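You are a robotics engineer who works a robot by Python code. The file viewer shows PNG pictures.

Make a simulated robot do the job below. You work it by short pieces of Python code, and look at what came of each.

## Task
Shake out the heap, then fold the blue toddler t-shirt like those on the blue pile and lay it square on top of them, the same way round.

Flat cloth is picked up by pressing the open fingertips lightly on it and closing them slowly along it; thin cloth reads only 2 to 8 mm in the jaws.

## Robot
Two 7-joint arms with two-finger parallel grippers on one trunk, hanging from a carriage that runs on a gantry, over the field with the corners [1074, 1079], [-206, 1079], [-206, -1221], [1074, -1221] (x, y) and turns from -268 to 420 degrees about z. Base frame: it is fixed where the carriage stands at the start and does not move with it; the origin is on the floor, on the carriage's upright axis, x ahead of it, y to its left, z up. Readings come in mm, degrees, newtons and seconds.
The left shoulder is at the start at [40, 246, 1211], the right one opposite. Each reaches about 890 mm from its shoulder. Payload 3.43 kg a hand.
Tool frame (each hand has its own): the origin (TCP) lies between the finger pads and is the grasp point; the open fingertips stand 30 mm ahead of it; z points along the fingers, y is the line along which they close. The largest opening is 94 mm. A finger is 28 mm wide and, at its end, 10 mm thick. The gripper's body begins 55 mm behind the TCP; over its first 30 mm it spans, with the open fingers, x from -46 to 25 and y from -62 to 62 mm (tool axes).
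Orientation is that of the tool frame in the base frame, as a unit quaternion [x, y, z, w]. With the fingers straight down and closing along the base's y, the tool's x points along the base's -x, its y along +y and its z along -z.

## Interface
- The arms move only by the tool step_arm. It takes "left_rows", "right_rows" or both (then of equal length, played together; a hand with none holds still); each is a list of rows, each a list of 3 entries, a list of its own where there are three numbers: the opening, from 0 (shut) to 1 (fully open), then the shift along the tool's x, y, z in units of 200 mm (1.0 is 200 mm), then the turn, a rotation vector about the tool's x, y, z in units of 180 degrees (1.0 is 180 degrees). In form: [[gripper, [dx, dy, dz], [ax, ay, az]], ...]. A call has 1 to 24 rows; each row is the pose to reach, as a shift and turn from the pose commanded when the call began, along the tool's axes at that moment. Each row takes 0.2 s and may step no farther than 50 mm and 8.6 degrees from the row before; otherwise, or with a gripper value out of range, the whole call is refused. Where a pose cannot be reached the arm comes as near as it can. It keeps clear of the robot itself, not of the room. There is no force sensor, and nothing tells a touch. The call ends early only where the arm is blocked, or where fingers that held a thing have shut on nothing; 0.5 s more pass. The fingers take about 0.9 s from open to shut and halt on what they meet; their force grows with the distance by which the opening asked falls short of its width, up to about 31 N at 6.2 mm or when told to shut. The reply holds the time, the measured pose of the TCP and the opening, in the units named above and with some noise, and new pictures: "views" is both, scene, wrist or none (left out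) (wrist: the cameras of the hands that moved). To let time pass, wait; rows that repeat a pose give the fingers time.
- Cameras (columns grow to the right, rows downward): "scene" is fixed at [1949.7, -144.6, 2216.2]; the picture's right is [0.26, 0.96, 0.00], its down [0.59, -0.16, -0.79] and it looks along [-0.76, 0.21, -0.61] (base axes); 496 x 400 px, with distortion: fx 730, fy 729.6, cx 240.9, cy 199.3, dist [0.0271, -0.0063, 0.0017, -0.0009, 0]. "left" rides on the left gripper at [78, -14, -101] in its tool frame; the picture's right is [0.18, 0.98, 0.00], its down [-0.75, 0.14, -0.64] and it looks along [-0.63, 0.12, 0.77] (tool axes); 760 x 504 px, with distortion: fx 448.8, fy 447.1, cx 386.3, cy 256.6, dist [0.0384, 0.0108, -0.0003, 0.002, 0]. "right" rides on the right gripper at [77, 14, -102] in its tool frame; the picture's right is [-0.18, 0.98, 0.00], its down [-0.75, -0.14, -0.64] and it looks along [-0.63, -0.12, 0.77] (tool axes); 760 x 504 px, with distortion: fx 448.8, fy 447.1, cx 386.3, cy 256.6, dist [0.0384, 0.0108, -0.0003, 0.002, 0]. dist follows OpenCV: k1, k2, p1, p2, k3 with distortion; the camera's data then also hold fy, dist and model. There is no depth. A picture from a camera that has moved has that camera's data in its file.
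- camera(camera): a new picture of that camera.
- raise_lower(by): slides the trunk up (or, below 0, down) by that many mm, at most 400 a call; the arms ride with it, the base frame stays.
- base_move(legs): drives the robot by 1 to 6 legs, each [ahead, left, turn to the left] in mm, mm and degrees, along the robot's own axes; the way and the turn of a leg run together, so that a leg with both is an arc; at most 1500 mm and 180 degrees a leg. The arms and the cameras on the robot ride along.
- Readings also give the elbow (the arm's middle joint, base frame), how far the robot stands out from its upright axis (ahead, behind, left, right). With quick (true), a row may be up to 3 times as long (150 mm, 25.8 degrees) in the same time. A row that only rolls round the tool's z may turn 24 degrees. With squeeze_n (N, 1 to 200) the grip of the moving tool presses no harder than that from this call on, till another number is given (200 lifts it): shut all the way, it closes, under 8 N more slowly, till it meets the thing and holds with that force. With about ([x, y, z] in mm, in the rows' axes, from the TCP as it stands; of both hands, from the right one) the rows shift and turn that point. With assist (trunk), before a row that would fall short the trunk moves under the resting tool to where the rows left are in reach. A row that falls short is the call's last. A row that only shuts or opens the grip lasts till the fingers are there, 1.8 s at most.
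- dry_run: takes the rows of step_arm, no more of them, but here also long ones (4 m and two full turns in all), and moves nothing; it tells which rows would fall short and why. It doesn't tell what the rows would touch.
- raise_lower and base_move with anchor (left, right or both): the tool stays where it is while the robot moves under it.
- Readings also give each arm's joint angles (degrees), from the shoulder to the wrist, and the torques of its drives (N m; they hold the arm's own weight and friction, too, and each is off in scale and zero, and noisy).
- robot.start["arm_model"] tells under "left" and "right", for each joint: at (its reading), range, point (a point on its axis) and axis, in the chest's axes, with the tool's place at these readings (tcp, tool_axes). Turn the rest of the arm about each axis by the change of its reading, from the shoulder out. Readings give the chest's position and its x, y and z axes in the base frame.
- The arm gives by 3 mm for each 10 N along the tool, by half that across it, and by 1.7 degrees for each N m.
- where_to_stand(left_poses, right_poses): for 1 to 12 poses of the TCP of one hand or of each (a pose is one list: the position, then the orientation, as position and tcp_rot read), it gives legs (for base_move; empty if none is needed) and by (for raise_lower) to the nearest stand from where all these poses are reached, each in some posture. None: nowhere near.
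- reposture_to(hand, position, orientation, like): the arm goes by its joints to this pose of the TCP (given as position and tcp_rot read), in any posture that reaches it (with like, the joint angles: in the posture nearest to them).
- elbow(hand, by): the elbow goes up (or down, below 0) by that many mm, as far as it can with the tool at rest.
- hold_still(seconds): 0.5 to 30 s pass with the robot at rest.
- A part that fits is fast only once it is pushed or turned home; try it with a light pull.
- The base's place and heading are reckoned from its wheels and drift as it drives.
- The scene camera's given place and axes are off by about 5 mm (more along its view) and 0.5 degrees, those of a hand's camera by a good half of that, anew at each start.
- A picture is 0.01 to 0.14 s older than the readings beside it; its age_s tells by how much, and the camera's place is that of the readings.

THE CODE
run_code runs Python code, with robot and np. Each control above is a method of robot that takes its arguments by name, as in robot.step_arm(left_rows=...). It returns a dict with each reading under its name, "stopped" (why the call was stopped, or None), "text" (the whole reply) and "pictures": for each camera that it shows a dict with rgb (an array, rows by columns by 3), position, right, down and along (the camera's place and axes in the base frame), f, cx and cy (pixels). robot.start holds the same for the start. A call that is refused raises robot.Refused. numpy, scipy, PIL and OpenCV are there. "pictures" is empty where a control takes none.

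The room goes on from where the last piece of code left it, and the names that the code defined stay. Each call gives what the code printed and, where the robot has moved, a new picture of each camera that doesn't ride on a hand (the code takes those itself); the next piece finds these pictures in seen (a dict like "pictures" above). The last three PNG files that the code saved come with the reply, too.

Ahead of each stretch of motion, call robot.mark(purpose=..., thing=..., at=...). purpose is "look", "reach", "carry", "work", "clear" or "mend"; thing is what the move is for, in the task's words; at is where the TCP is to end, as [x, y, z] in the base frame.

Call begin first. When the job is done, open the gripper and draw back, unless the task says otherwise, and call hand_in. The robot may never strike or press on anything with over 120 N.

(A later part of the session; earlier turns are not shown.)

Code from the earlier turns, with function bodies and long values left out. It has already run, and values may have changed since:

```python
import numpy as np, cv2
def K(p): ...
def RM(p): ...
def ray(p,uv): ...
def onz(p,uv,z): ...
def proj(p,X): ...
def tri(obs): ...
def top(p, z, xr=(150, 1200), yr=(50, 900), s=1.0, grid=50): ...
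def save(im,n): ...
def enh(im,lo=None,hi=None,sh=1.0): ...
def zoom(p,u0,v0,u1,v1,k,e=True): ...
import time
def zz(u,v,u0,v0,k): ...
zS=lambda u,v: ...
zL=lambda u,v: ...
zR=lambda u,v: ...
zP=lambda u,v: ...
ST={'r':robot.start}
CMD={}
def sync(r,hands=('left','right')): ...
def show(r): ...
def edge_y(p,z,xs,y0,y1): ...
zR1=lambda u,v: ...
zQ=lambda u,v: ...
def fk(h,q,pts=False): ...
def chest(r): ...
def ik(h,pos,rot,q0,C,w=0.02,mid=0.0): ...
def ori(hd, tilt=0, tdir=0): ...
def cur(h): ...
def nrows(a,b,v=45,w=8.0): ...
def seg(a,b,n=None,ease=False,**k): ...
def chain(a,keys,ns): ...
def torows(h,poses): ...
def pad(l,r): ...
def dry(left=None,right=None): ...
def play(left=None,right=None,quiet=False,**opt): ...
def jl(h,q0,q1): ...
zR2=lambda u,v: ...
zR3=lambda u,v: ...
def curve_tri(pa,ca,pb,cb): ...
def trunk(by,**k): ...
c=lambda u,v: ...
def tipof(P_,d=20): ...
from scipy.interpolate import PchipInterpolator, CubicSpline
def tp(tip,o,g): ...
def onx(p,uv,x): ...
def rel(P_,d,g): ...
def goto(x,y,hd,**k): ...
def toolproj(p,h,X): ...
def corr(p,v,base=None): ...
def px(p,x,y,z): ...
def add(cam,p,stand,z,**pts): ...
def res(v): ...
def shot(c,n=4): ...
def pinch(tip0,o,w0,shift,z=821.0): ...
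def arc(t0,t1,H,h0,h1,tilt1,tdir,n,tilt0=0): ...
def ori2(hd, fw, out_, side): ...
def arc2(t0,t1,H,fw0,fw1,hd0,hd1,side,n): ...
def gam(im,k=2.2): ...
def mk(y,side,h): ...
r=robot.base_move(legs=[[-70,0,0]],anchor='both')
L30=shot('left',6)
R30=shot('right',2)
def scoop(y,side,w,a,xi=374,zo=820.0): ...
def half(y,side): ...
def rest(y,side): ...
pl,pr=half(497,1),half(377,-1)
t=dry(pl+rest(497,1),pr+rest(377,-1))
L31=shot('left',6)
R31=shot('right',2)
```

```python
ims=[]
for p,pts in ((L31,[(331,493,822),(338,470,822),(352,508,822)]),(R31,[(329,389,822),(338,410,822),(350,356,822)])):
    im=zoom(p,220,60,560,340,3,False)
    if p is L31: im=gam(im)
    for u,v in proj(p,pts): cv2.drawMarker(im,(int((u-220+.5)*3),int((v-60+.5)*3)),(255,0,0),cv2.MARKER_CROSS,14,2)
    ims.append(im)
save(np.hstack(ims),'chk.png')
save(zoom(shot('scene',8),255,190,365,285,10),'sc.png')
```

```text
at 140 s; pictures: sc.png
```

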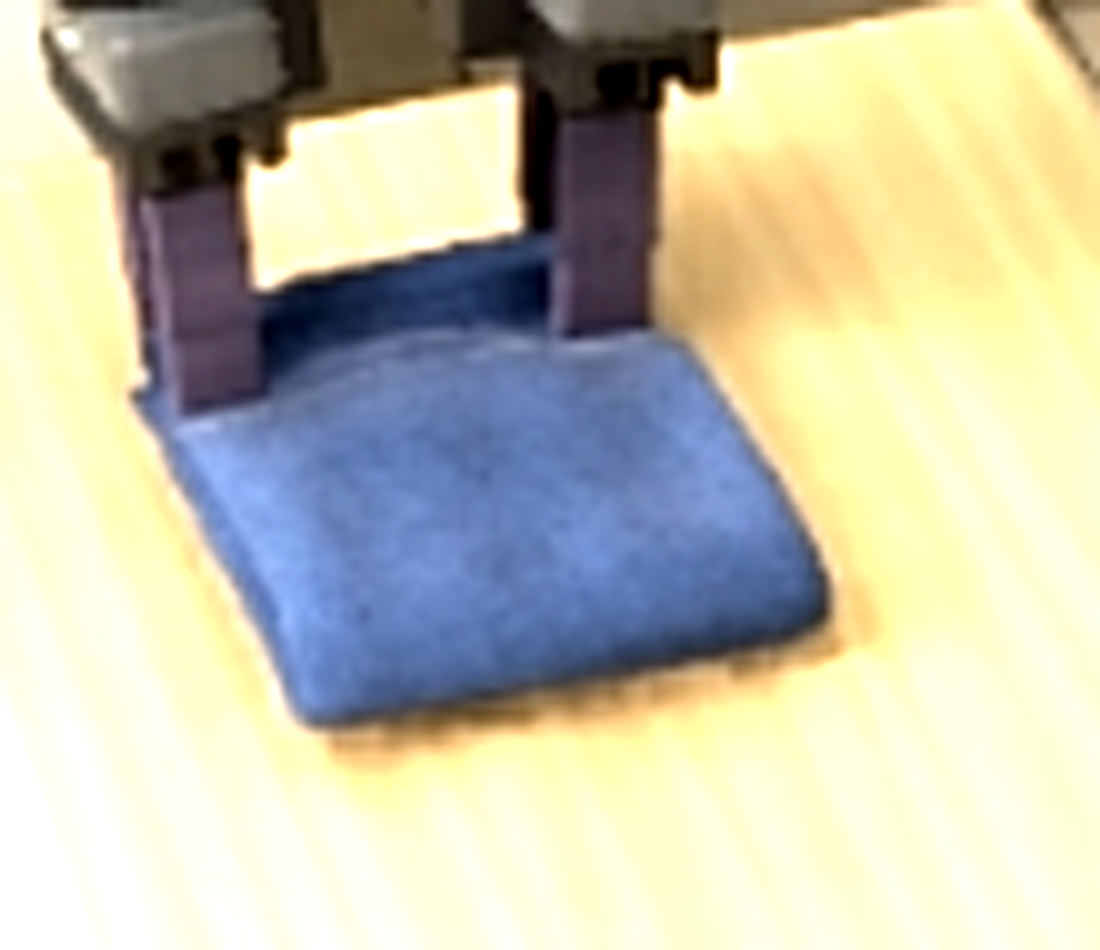

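```python
save(cv2.resize(np.hstack(ims),None,fx=0.8,fy=0.8,interpolation=cv2.INTER_AREA),'chk.png')
```

```text
at 140 s; pictures: chk.png
```

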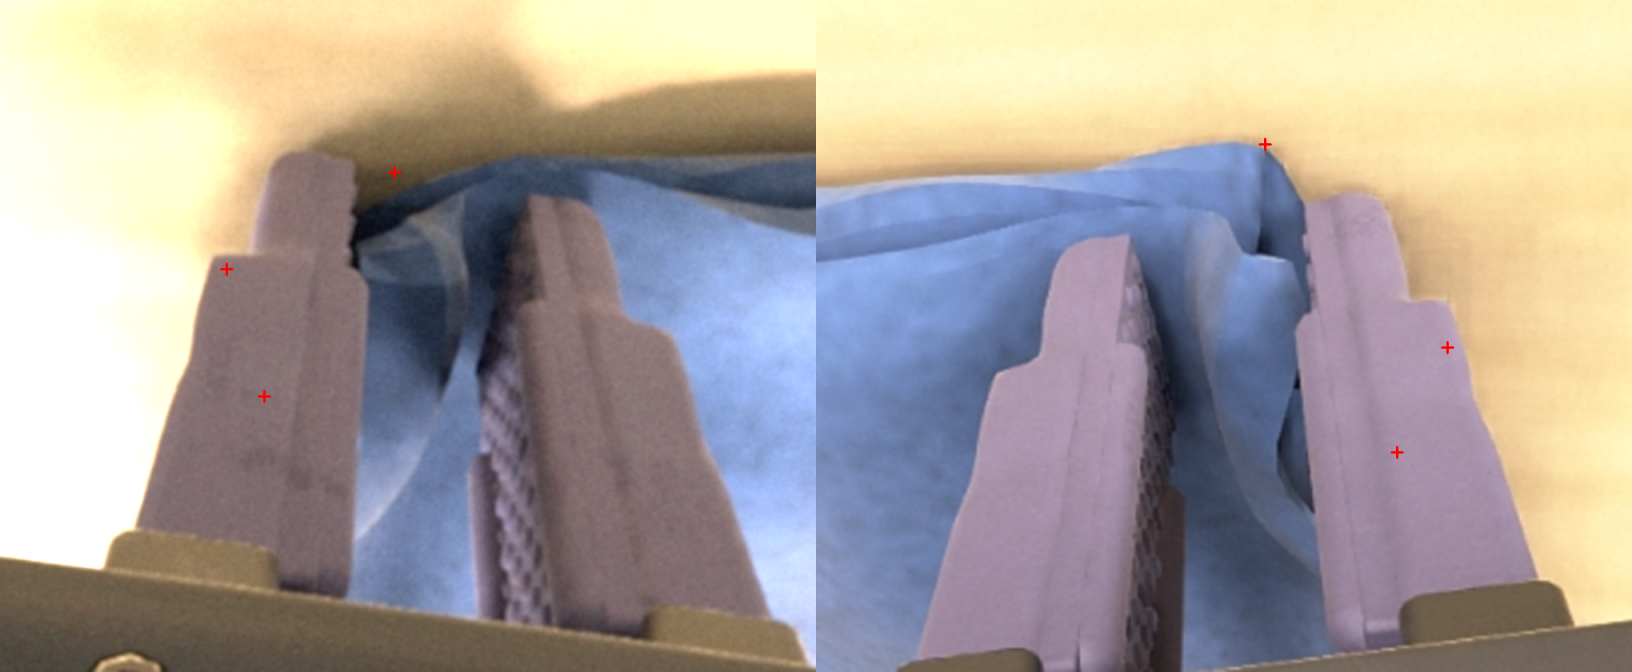

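```python
def rest(y,side): return [scoop(y,side,w,17,xi=376,zo=z) for w,z in ((17,821),(12,821.5),(0,823),(0,824),(0,824))]
play(rest(497,1),rest(377,-1))
L32=shot('left',4); R32=shot('right',2)
im1=np.hstack([gam(zoom(L32,220,60,560,300,2.5,False)),zoom(R32,220,60,560,300,2.5)])
l0=cur('left'); r0=cur('right')
robot.mark(purpose='carry',thing='blue toddler t-shirt (folded)',at=(r0[0]+np.array([10,0,34])).round().tolist())
play(seg(l0,rel(l0,(10,0,34),0),3),seg(r0,rel(r0,(10,0,34),0),3))
L33=shot('left',4); R33=shot('right',2)
save(np.vstack([im1,np.hstack([gam(zoom(L33,220,60,560,300,2.5,False)),zoom(R33,220,60,560,300,2.5)])]),'b.png')
```

```text
stopped: None t 141.1 base [31.4, 434.4, 0.5] chest [34.5, 434.6, 1224.1]
left [365.8, 499.0, 855.1] err [ 0.9 -0.2  1.7] 0.4 w 6.6 q [97.5, 14.6, -122.2, 129.5, -62.9, -30.3, 108.5] el [408.0, 741.0, 1251.0]
right [364.6, 375.2, 854.7] err [-0.2  0.1  1.3] 0.2 w 6.3 q [106.5, 5.8, -130.9, 129.6, -52.9, -26.9, 115.6] el [406.0, 178.0, 1301.0]
stopped: None t 142.6 base [31.4, 434.3, 0.5] chest [34.4, 434.6, 1224.0]
left [374.6, 499.8, 887.7] err [-0.3  0.6  0.3] 0.2 w 6.3 q [102.4, 16.1, -119.6, 131.5, -64.2, -24.9, 109.3] el [403.0, 749.0, 1280.0]
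right [374.7, 375.4, 887.4] err [-0.1  0.3  0. ] 0.1 w 4.9 q [111.0, 8.4, -127.6, 131.3, -54.5, -21.9, 115.4] el [398.0, 164.0, 1328.0]
at 143 s; pictures: scene, b.png
```

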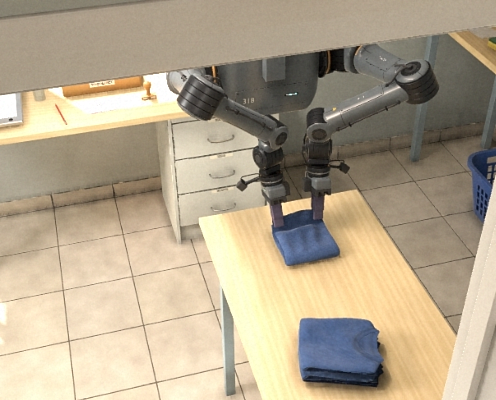

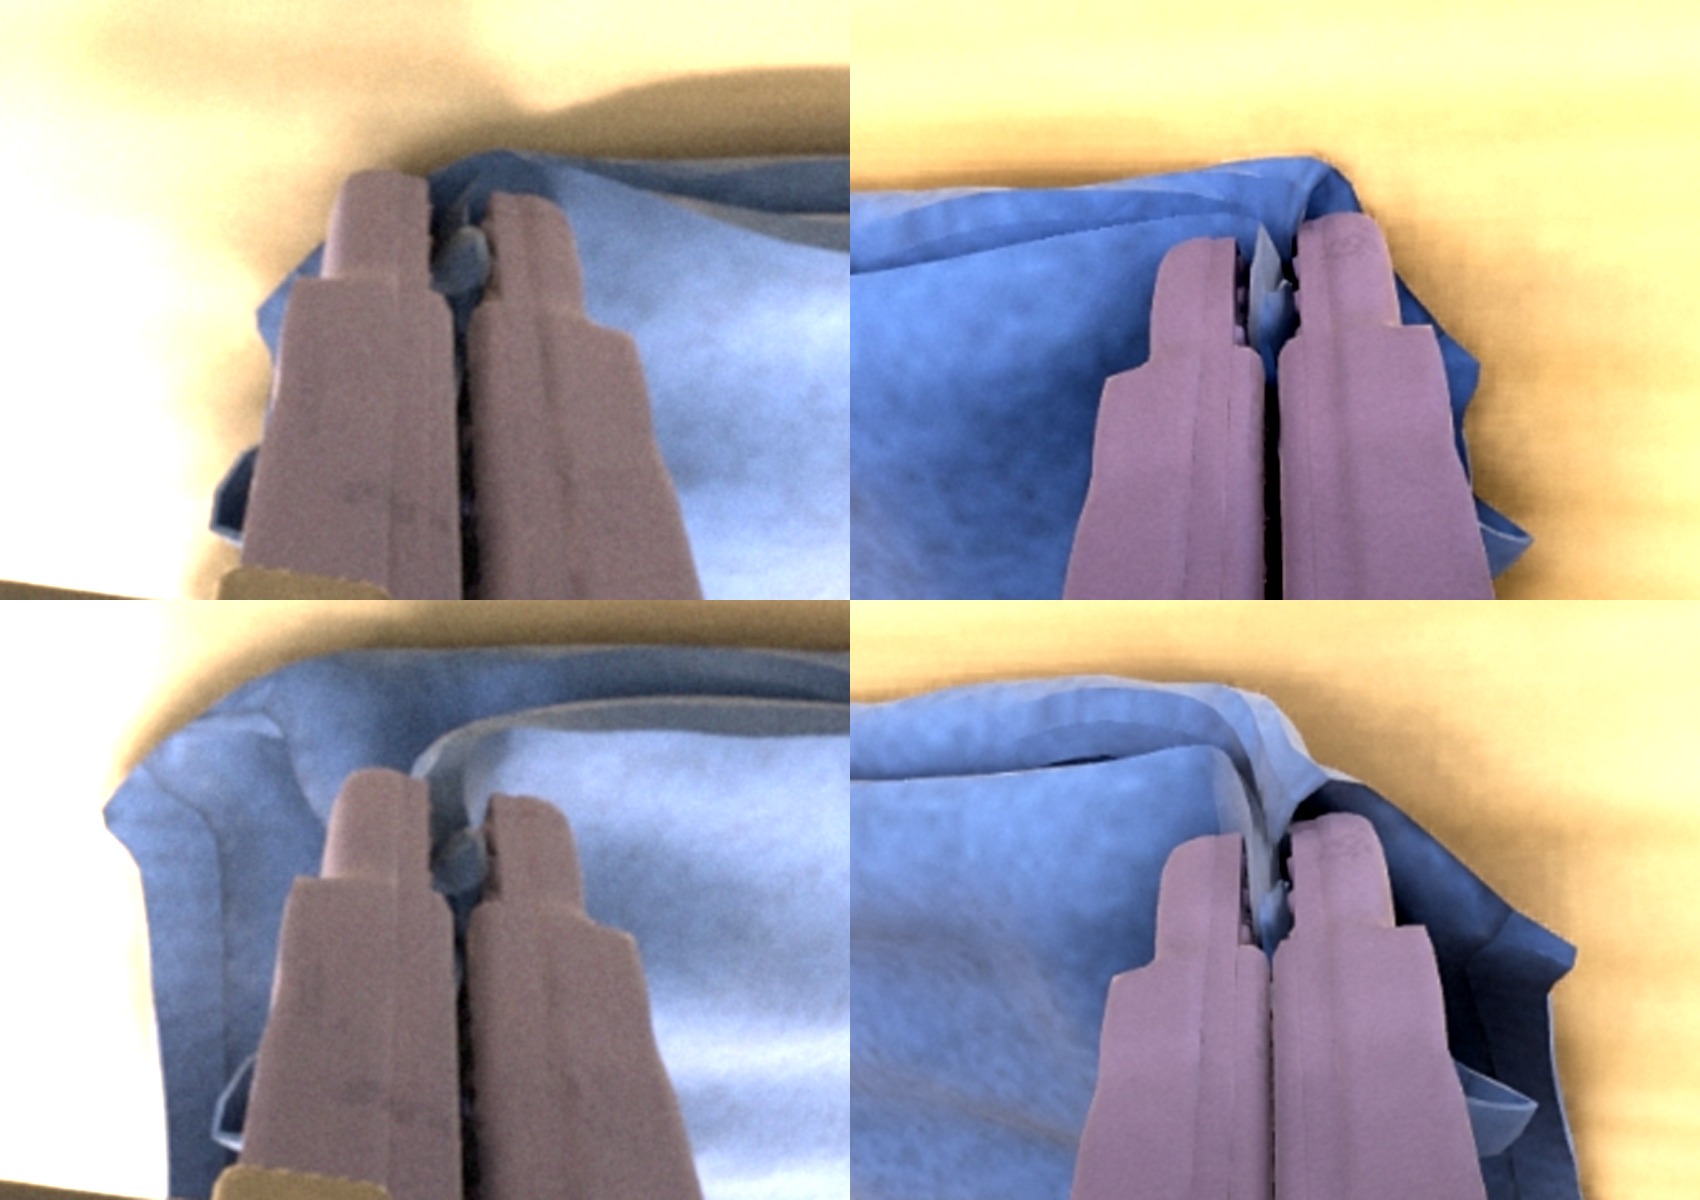

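```python
def putback(y,side,h):
    a=scoop(y,side,0,15,xi=372,zo=832)
    out=seg(cur(h),a,3)+[rel(a,(-3,0,2),0.16),rel(a,(-10,0,6),0.32),rel(a,(-18,0,16),0.5),rel(a,(-18,0,50),0.5)]
    e=tp((520,y,905),ori2(-1,6,3.5,side),52/94)
    return out,seg(out[-1],(out[-1][0]*0.55+e[0]*0.45+np.array([0,0,22]),ori2(-1,-4,3.5,side),0.53),3),e
pl,pl2,lE=putback(496,1,'left'); pr,pr2,rE=putback(377,-1,'right')
pl2+=seg(pl2[-1],lE,4); pr2+=seg(pr2[-1],rE,4)
t=dry(pl+pl2,pr+pr2)
if 'every row' in t:
    robot.mark(purpose='mend',thing='blue toddler t-shirt (folded; take it by the fold end)',at=rE[0].round().tolist())
    play(pl+pl2,pr+pr2)
    S34=shot('scene',8); L34=shot('left',4); R34=shot('right',2)
    save(np.hstack([top(p,835,(290,590),(330,550),2.8) for p in (L34,R34,S34)]),'a.png')
    save(np.vstack([L34['rgb'][:340],R34['rgb'][:340]]),'b.png'); save(zoom(S34,255,190,365,285,10),'c.png')
```

```text
every row is in reach
stopped: None t 146.1 base [31.3, 434.4, 0.5] chest [34.3, 434.7, 1224.4]
left [522.6, 498.1, 934.8] err [-0.6  0.3  0. ] 0.2 w 50.0 q [105.1, 15.3, -116.7, 90.8, -65.4, 21.0, 74.6] el [400.0, 743.0, 1298.0]
right [522.5, 375.4, 934.4] err [-0.6  0.3 -0.4] 0.5 w 51.1 q [112.0, 11.7, -127.3, 93.2, -53.3, 26.1, 82.4] el [394.0, 144.0, 1333.0]
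at 146 s; pictures: scene, a.png, b.png, c.png
```

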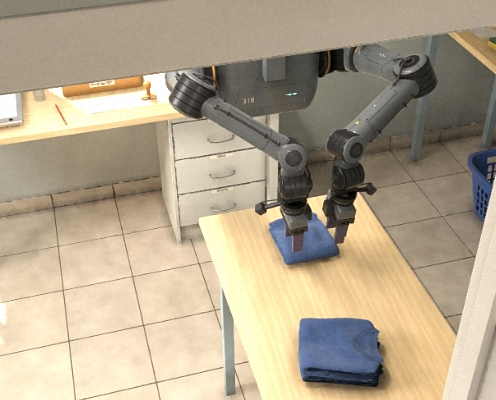

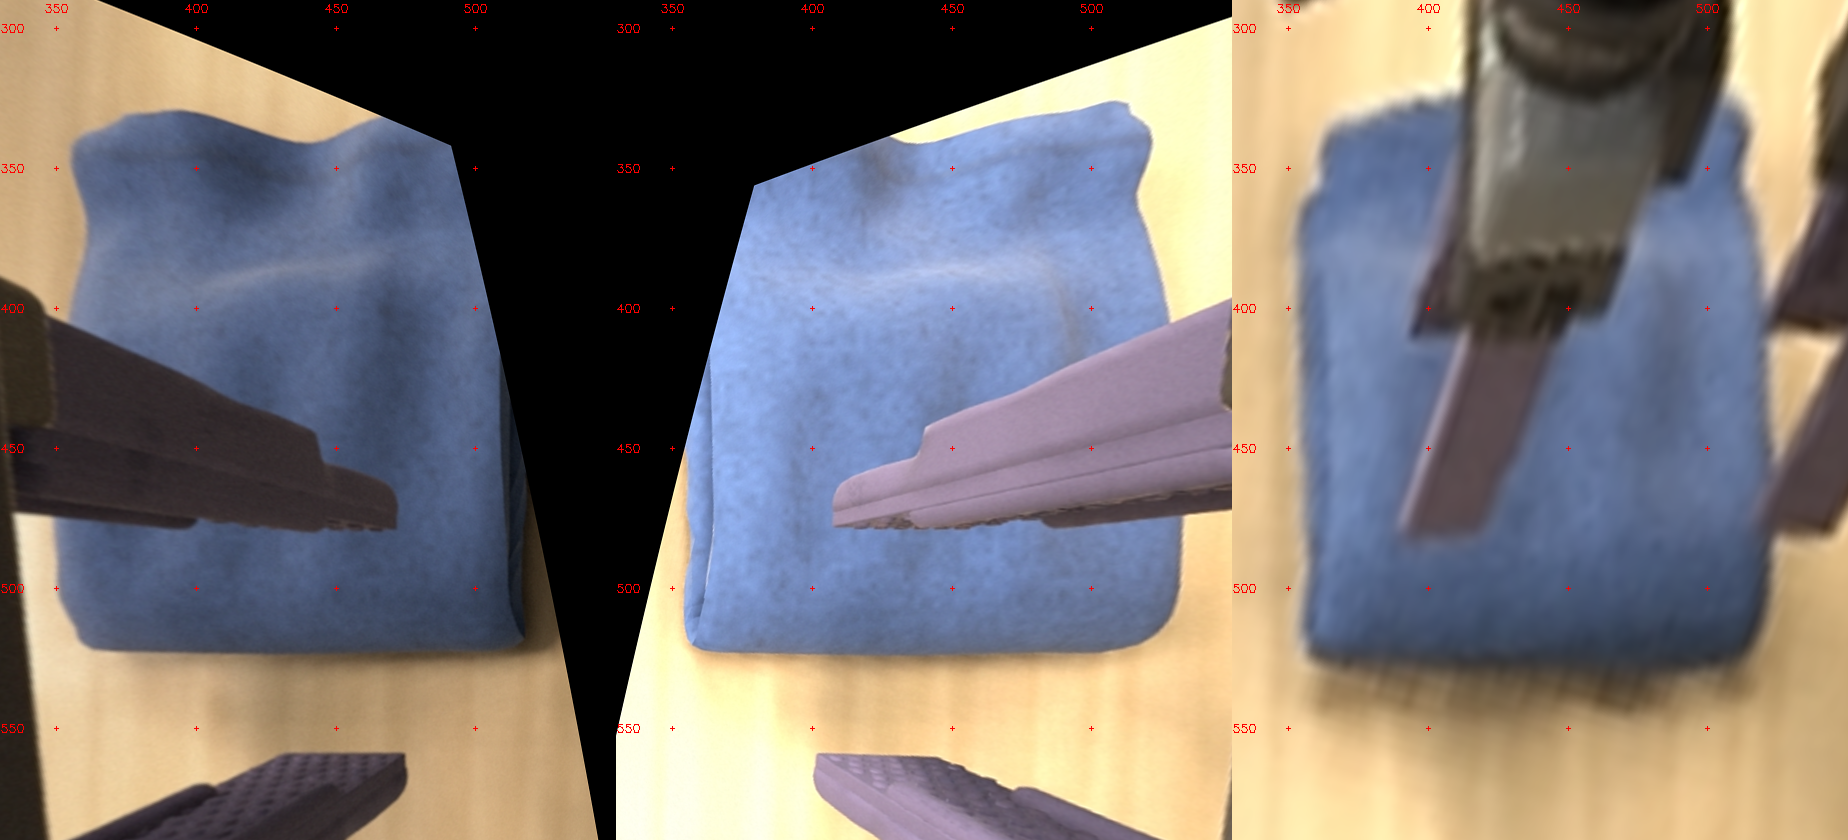

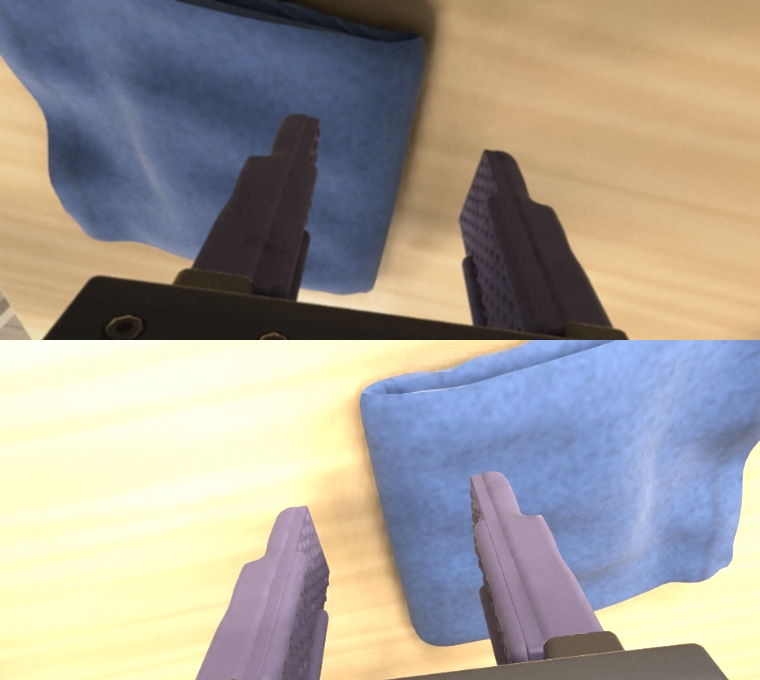

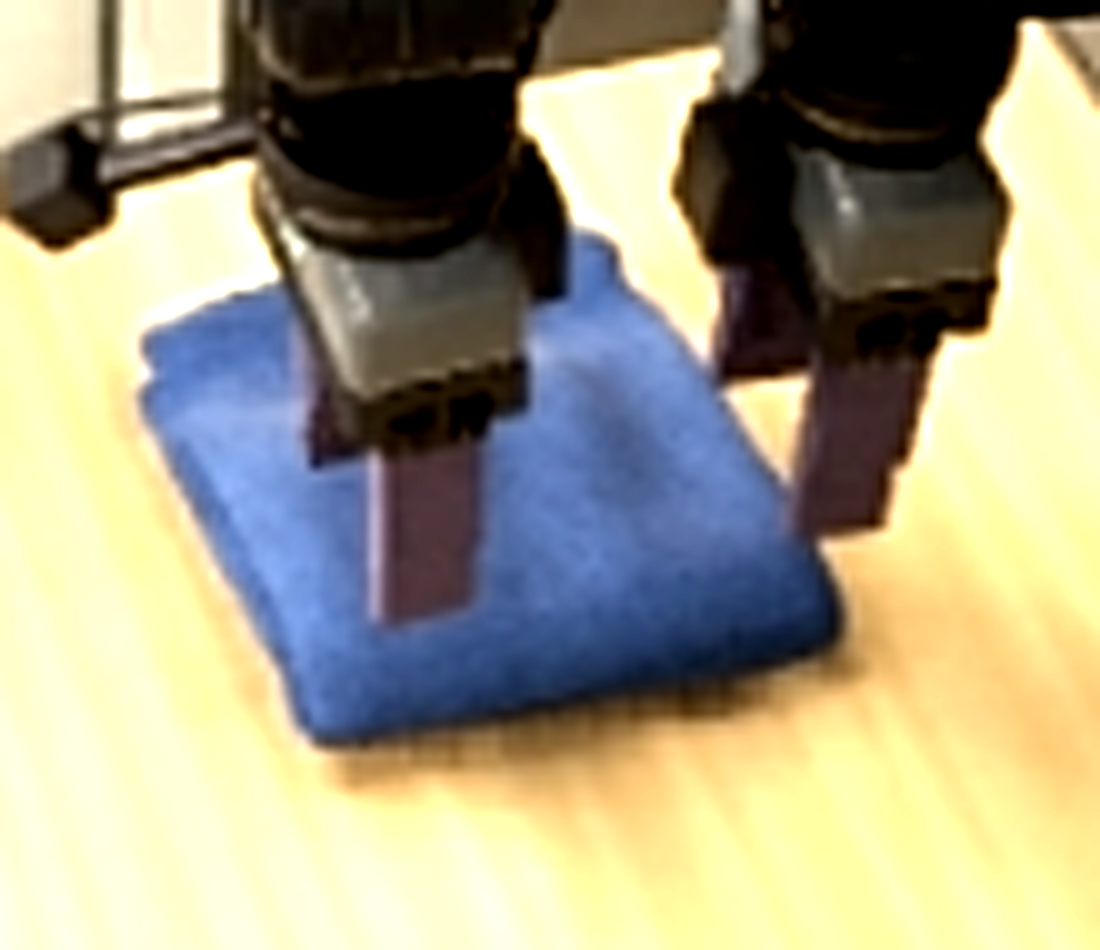

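```python
def fend(y,side,w,zi,a=8,xi=497):
    ar=np.radians(a); we=max(w,6)
    return tp((xi+we/2*np.cos(ar),y,zi-we/2*np.sin(ar)),ori2(-0.5,a,3.5,side),w/94)
def go(y,side,h): return chain(cur(h),[fend(y,side,46,845),fend(y,side,46,827.5)],[2,2])+[fend(y,side,w,z) for w,z in ((46,827.5),(39,826.5),(32,826),(25,825.5),(18,825),(12,825),(0,825),(0,825),(0,825))]
pl,pr=go(497,1,'left'),go(377,-1,'right')
t=dry(pl,pr)
if 'every row' in t:
    robot.mark(purpose='reach',thing='blue toddler t-shirt (folded; fold end)',at=pr[-1][0].round().tolist())
    play(pl,pr)
    L35=shot('left',4); R35=shot('right',2)
    save(np.hstack([gam(zoom(L35,200,40,560,300,2.5,False)),zoom(R35,220,40,580,300,2.5)]),'b.png')
```

```text
every row is in reach
stopped: None t 148.8 base [31.4, 434.3, 0.5] chest [35.4, 434.6, 1224.5]
left [507.2, 498.4, 858.0] err [ 3.  -0.4  3.8] 0.4 w 6.6 q [96.4, 14.6, -118.8, 88.7, -61.4, 15.4, 74.1] el [408.0, 740.0, 1247.0]
right [507.4, 376.6, 857.7] err [3.3 1.5 3.5] 0.5 w 7.3 q [100.9, 11.5, -126.0, 89.7, -53.9, 19.3, 79.2] el [409.0, 146.0, 1270.0]
at 149 s; pictures: scene, b.png
```

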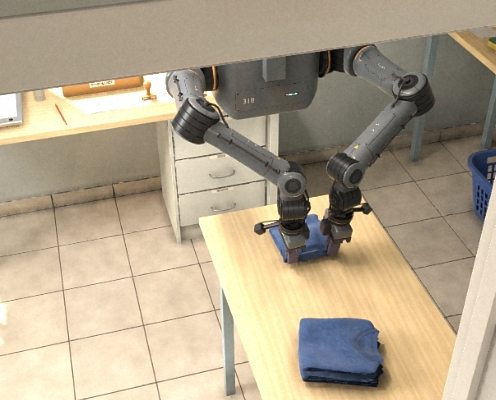

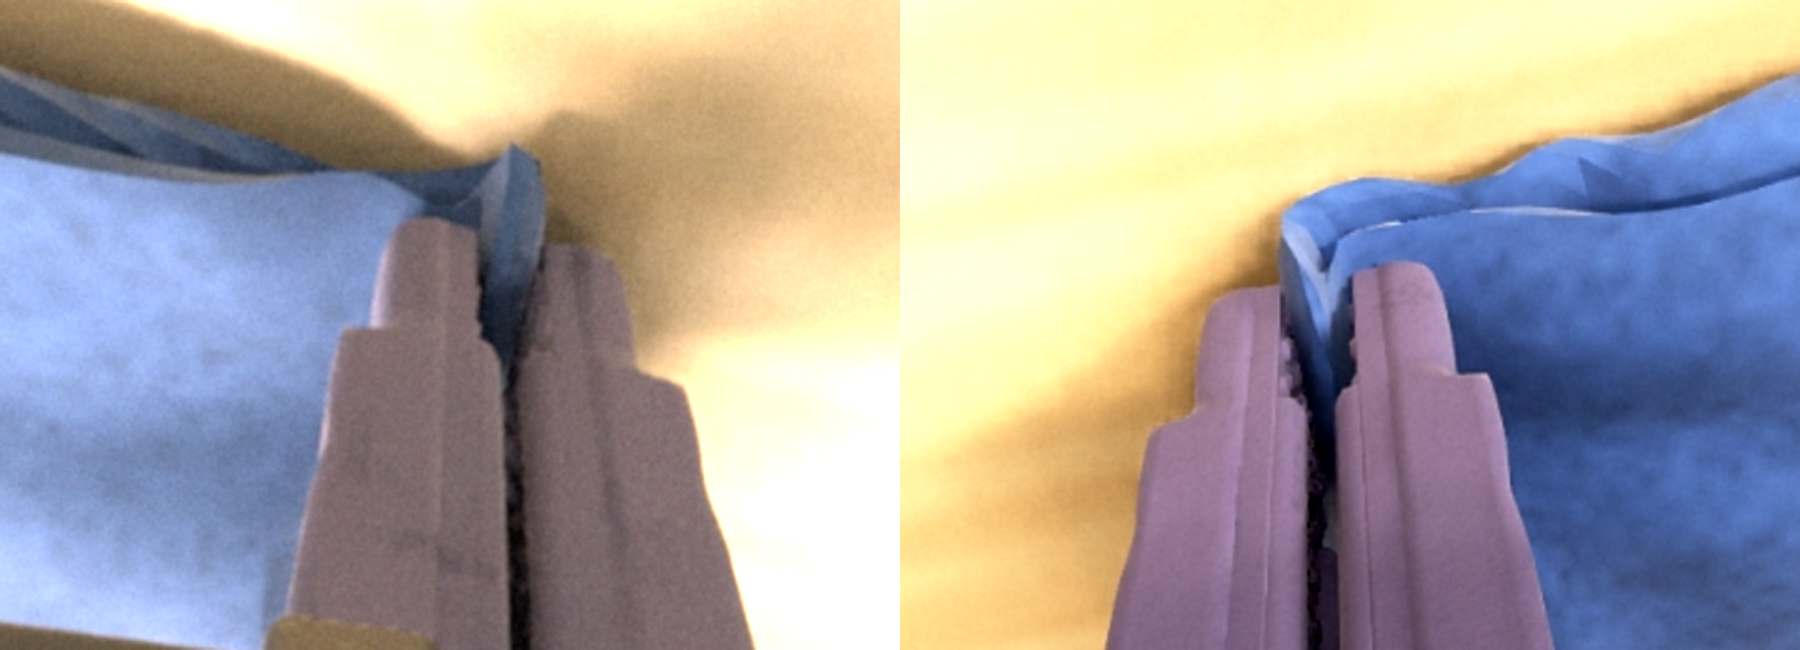

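```python
key=np.array([[0,502,827,8],[2,494,858,10],[5,462,925,12],[8,425,990,8],[11,412,1055,3],[14,412,1110,0]],float)
f=PchipInterpolator(key[:,0],key[:,1:])
pl=[tp((f(i)[0],497,f(i)[1]),ori2(-0.5,f(i)[2],3.5+i*0.1,1),0.0) for i in range(1,15)]
pr=[tp((f(i)[0],377,f(i)[1]),ori2(-0.5,f(i)[2],3.5+i*0.1,-1),0.0) for i in range(1,15)]
t=dry(pl,pr)
if 'every row' in t:
    robot.mark(purpose='carry',thing='blue toddler t-shirt (folded)',at=pr[-1][0].round().tolist())
    play(pl,pr); time.sleep(1)
    S36=shot('scene',8); L36=shot('left',4); R36=shot('right',2)
    save(np.vstack([gam(L36['rgb'][:340],1.5),R36['rgb'][:340]]),'b.png'); save(zoom(S36,245,110,365,250,9),'c.png')
```

```text
every row is in reach
stopped: None t 152.3 base [31.4, 434.4, 0.5] chest [34.4, 434.7, 1224.4]
left [411.5, 500.5, 1139.9] err [-0.5  0.9  0. ] 0.4 w 6.3 q [132.0, 26.6, -104.0, 119.4, -69.7, 34.7, 95.7] el [314.0, 805.0, 1431.0]
right [412.0, 375.1, 1139.7] err [ 0.   0.7 -0.2] 0.3 w 6.3 q [131.8, 25.6, -103.8, 118.8, -69.6, 34.8, 96.9] el [317.0, 70.0, 1431.0]
at 154 s; pictures: scene, b.png, c.png
```

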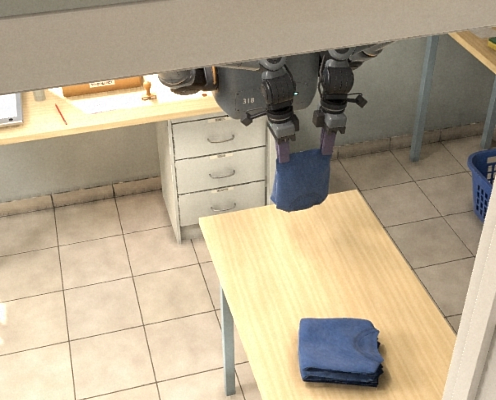

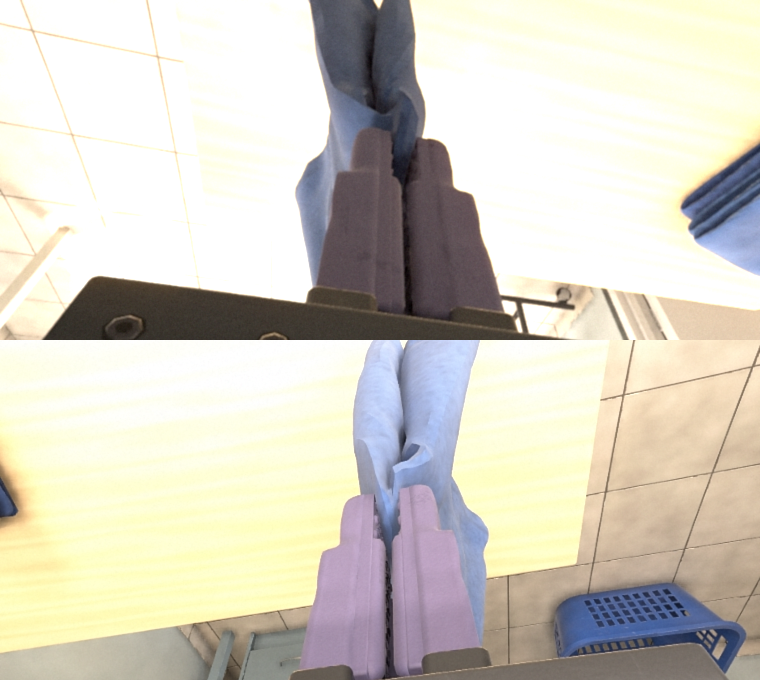

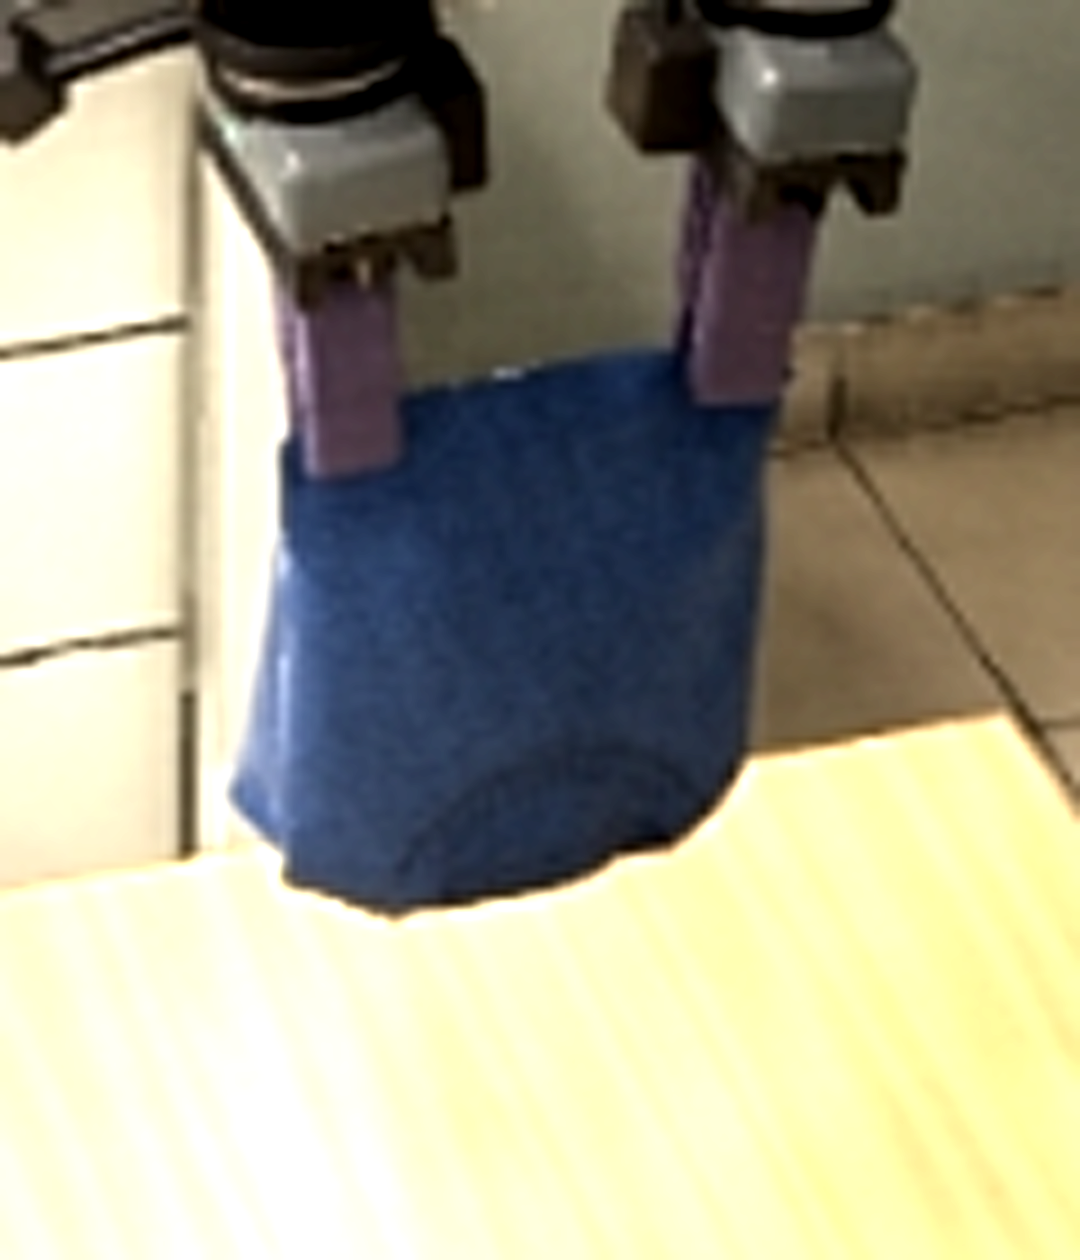

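```python
print(onx(S36,[zz(395,918,245,110,9),zz(670,848,245,110,9)],412))
robot.mark(purpose='carry',thing='blue toddler t-shirt (folded) to the blue pile',at=[905,293,1140])
r=goto(734,-49,72.6); C=chest(r); time.sleep(1)
S37=shot('scene',8); L37=shot('left',4); R37=shot('right',2)
save(np.vstack([L37['rgb'][:340],R37['rgb'][:340]]),'b.png')
save(np.hstack([top(p,872,(740,1020),(240,540),2.1) for p in (L37,R37,S37)]),'a.png')
```

```text
[[412.  399.  927.9]
 [412.  490.8 935.9]]
leg [ 296.5 -860.5   72.5]
stopped: None t 158.4 base [738.2, -52.0, 72.9] chest [740.3, -53.7, 1224.4]
left [789.7, 325.8, 1139.7] err [0. 0. 0.] 0.0 w 5.2 q [132.1, 26.1, -104.1, 119.2, -69.9, 34.9, 95.5] el [472.0, 323.0, 1432.0]
right [909.5, 289.2, 1139.7] err [0. 0. 0.] 0.0 w 6.3 q [131.8, 25.6, -103.8, 118.8, -69.6, 34.8, 97.0] el [1173.0, 108.0, 1431.0]
[[0.2956, 0.9553, 0.0001], [-0.9553, 0.2956, 0.0001], [0.0001, -0.0001, 1.0]]
at 159 s; pictures: scene, b.png, a.png
```

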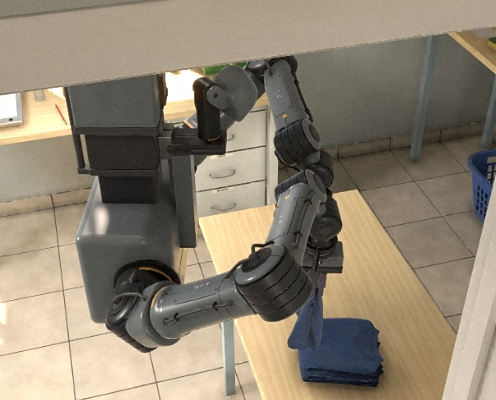

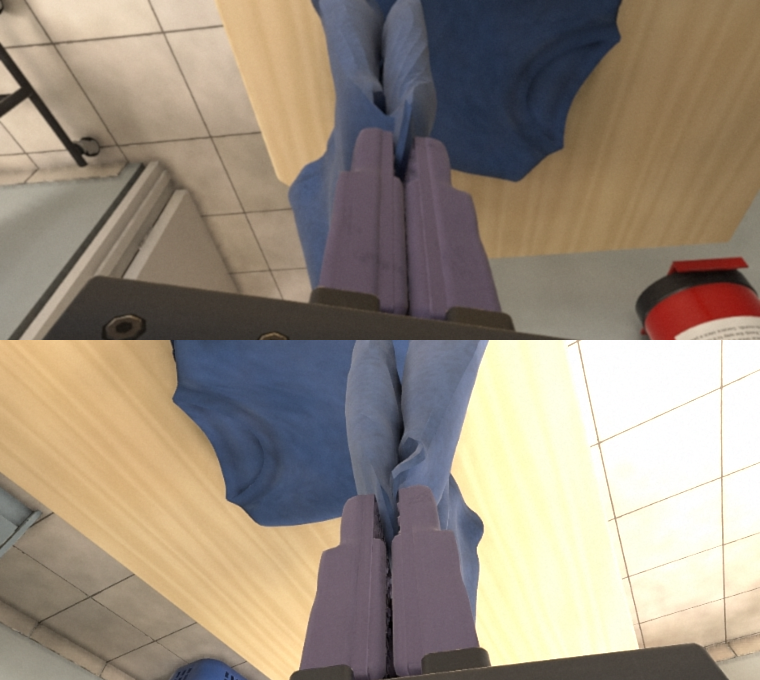

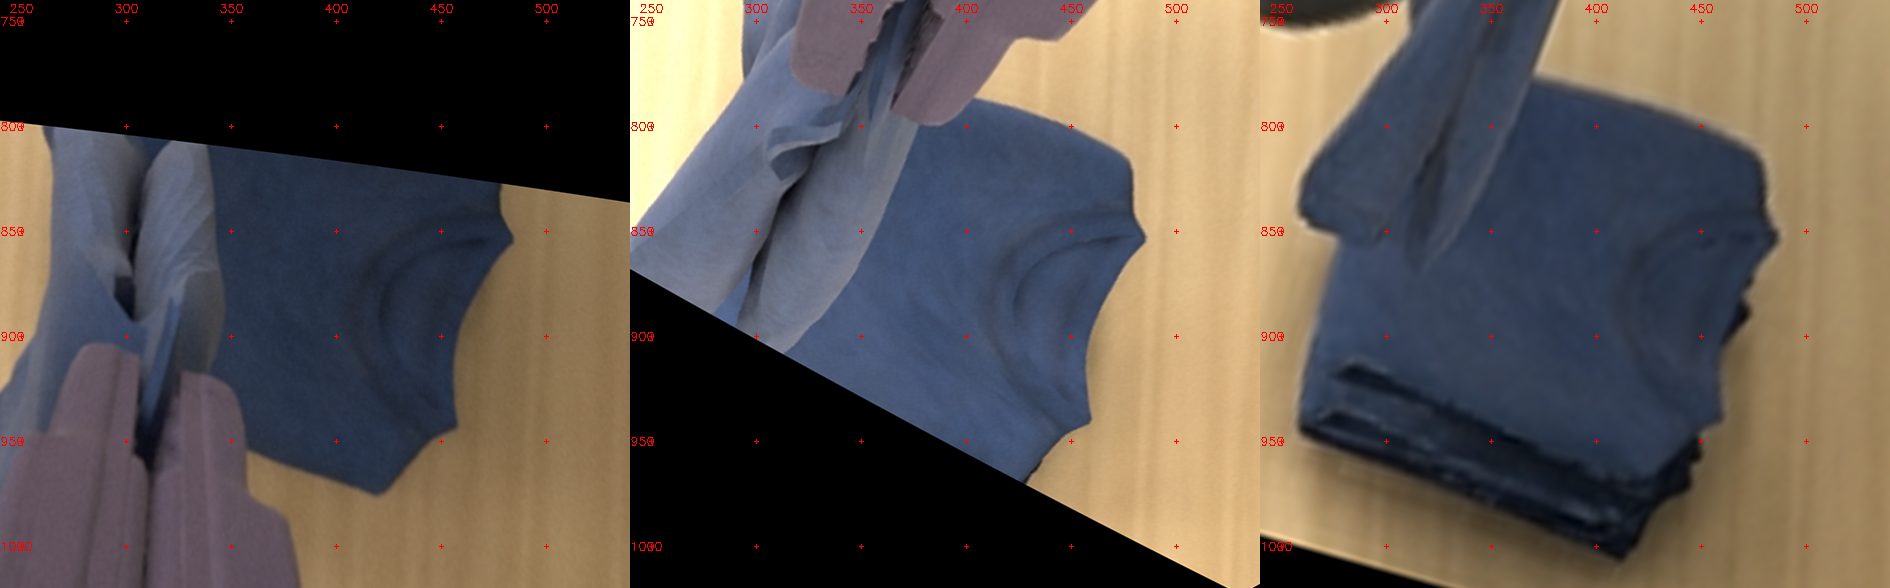

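```python
HD=72.0; U_=np.array([np.cos(np.radians(HD)),np.sin(np.radians(HD)),0]); V_=np.array([-U_[1],U_[0],0]); F0=np.array([840.5,292.5,0])
def pp(s,z,a,roll,side,g=0.0,lat=0.0): return tp(F0+U_*s+V_*(side*60+lat)+np.array([0,0,z]),ori2(HD,-a,roll,side),g)
for h in ('left','right'):
    tpp=tipof(cur(h),30); print(h,(tpp-F0)@U_,(tpp-F0)@V_,tpp[2])
key=np.array([[0,18,1110,0,5],[3,110,1112,9,5],[6,205,1100,18,5.5],[8,232,1072,22,6],[10,218,1044,24,6],[12,172,1032,26,6.5],[14,128,1017,28,7],[16,90,993,30,7.5],[18,58,960,32,8],[20,35,923,34,8.5],[22,21,892,35,9]],float)
f=PchipInterpolator(key[:,0],key[:,1:])
lat0=np.mean([(tipof(cur(h),30)-F0)@V_ for h in ('left','right')])
def lay(side,dr=0): return [pp(f(i)[0],f(i)[1],f(i)[2],f(i)[3]+dr,side,0.0,lat0*max(0,1-i/5)) for i in range(1,23)]
t0=dry(lay(1,-2),lay(-1,-2)); t=dry(lay(1),lay(-1))
```

```text
left 16.00461061352632 56.119972480160364 1109.8030291695961
right 18.117557753917204 -63.98107518129528 1109.8183732679706
every row is in reach
every row is in reach
at 159 s; pictures: scene
```

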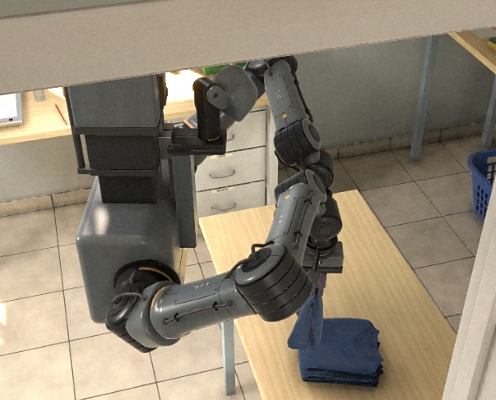

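```python
robot.mark(purpose='carry',thing='blue toddler t-shirt (folded) onto the blue pile',at=lay(-1)[-1][0].round().tolist())
play(lay(1),lay(-1)); time.sleep(0.5)
S38=shot('scene',8); L38=shot('left',4); R38=shot('right',2)
save(np.vstack([enh(L38['rgb'][:340]),enh(R38['rgb'][:340])]),'b.png')
save(np.hstack([top(p,890,(740,1020),(240,540),2.1) for p in (L38,R38,S38)]),'a.png'); save(zoom(S38,285,290,400,400,9),'c.png')
```

```text
stopped: None t 163.9 base [738.4, -52.0, 72.9] chest [740.6, -53.5, 1223.7]
left [780.2, 316.3, 917.0] err [-0.   0.   0.7] 0.4 w 5.2 q [110.0, 11.1, -127.9, 138.2, -61.4, -45.2, 117.9] el [574.0, 378.0, 1321.0]
right [903.6, 276.9, 917.1] err [0.3 0.6 0.8] 0.4 w 5.2 q [110.8, 6.2, -127.1, 136.7, -63.7, -42.7, 123.9] el [1095.0, 218.0, 1327.0]
at 166 s; pictures: scene, b.png, a.png, c.png
```

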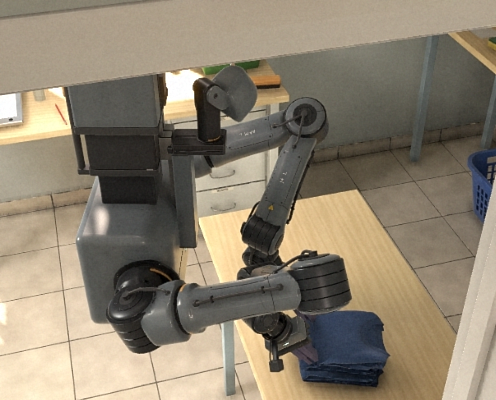

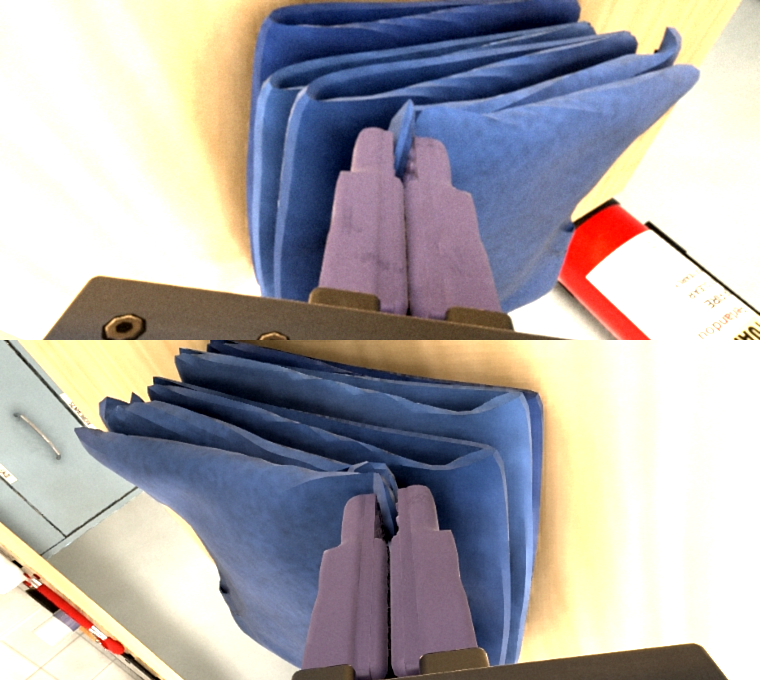

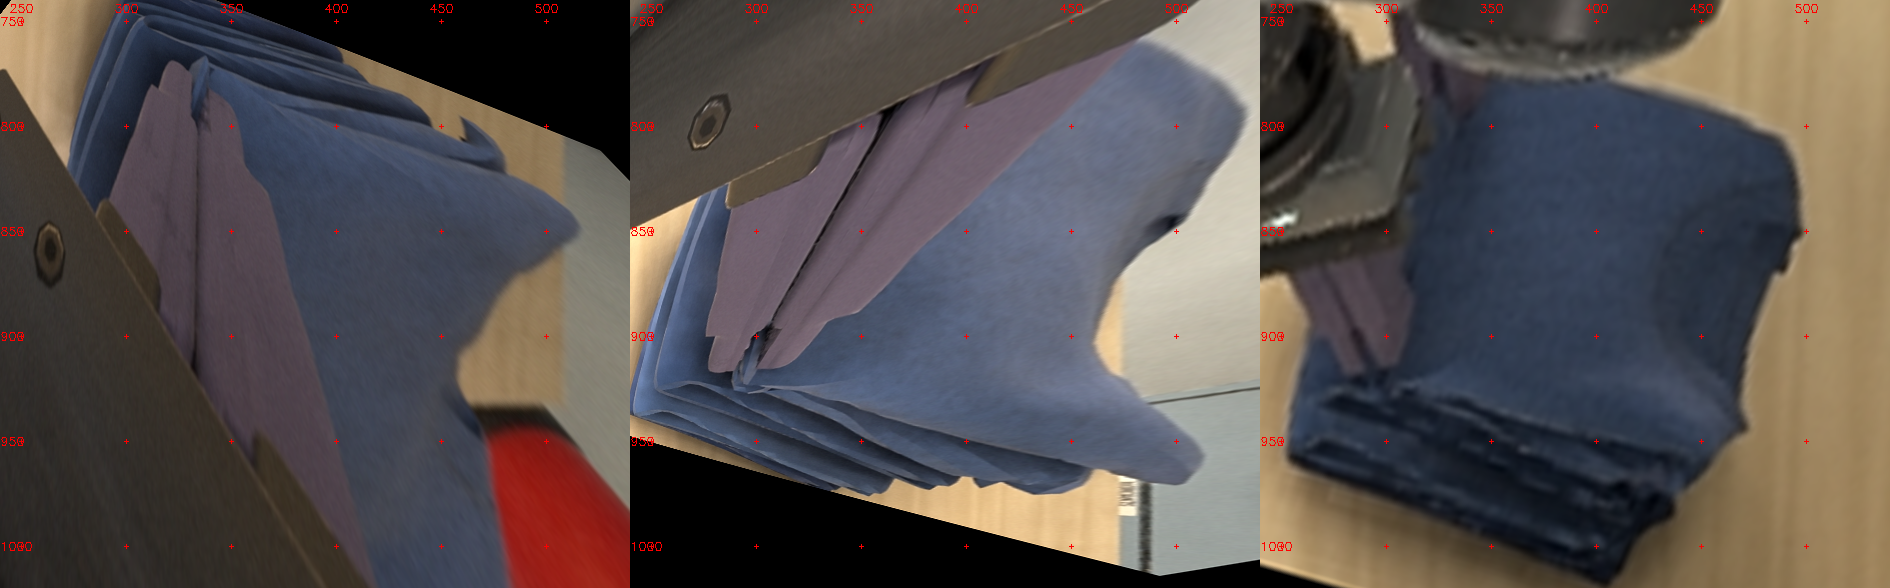

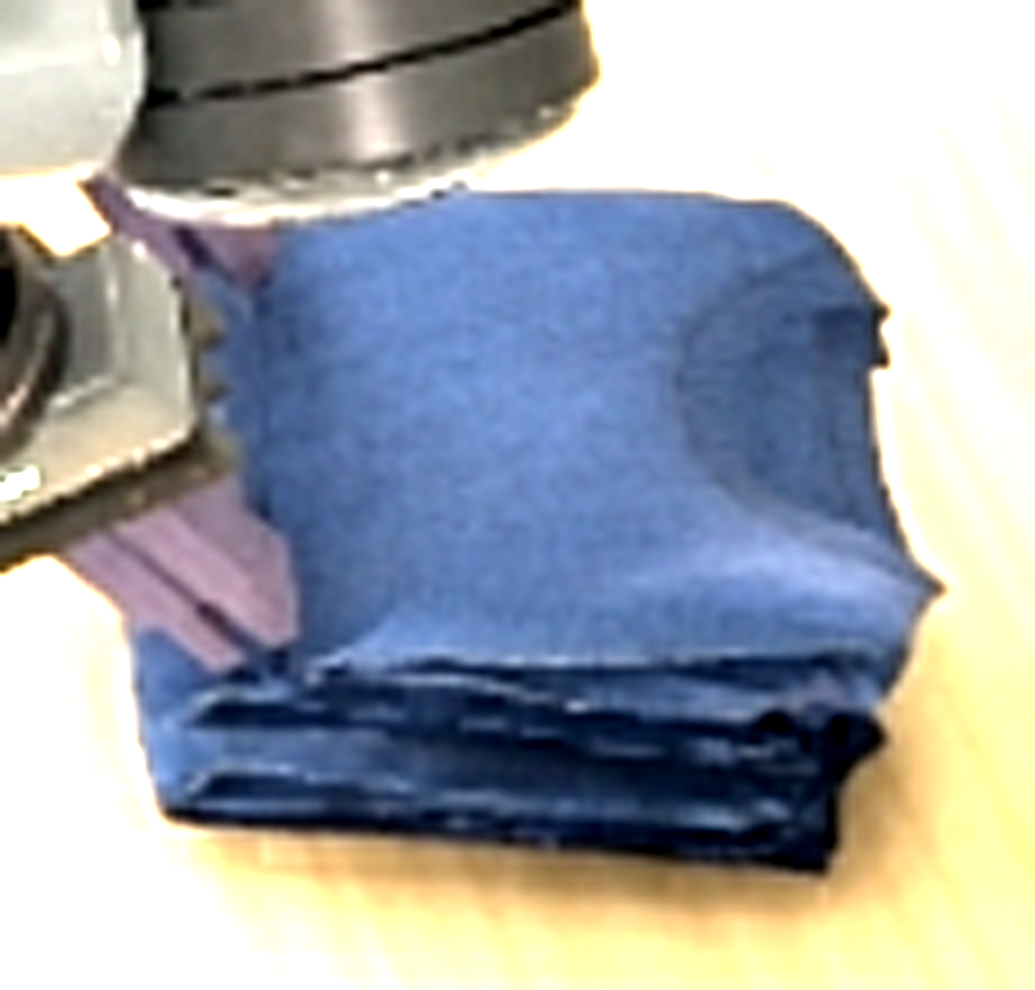

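```python
L38=shot('left',10); R38=shot('right',6)
save(zoom(L38,380,0,720,230,5),'a.png'); save(zoom(R38,60,0,420,240,5),'b.png')
def sv(X): X=np.array(X); return np.array([(X-F0)@U_,(X-F0)@V_,X[2]]).round(1)
c=lambda u,v: zz(u,v,285,290,9)
print('right shoulder',sv(tri([(R38,(76,90)),(S38,c(875,655))])[0]),tri([(R38,(76,90)),(S38,c(875,655))])[1])
print('left shoulder',sv(tri([(L38,(697,70)),(S38,c(790,205))])[0]),tri([(L38,(697,70)),(S38,c(790,205))])[1])
```

```text
right shoulder [178.8 -79.3 907.8] [np.float64(1.28958697636316), np.float64(1.2895869763633463)]
left shoulder [173.   79.1 901.5] [np.float64(1.084599406374393), np.float64(1.084599406374376)]
at 171 s; pictures: a.png, b.png
```

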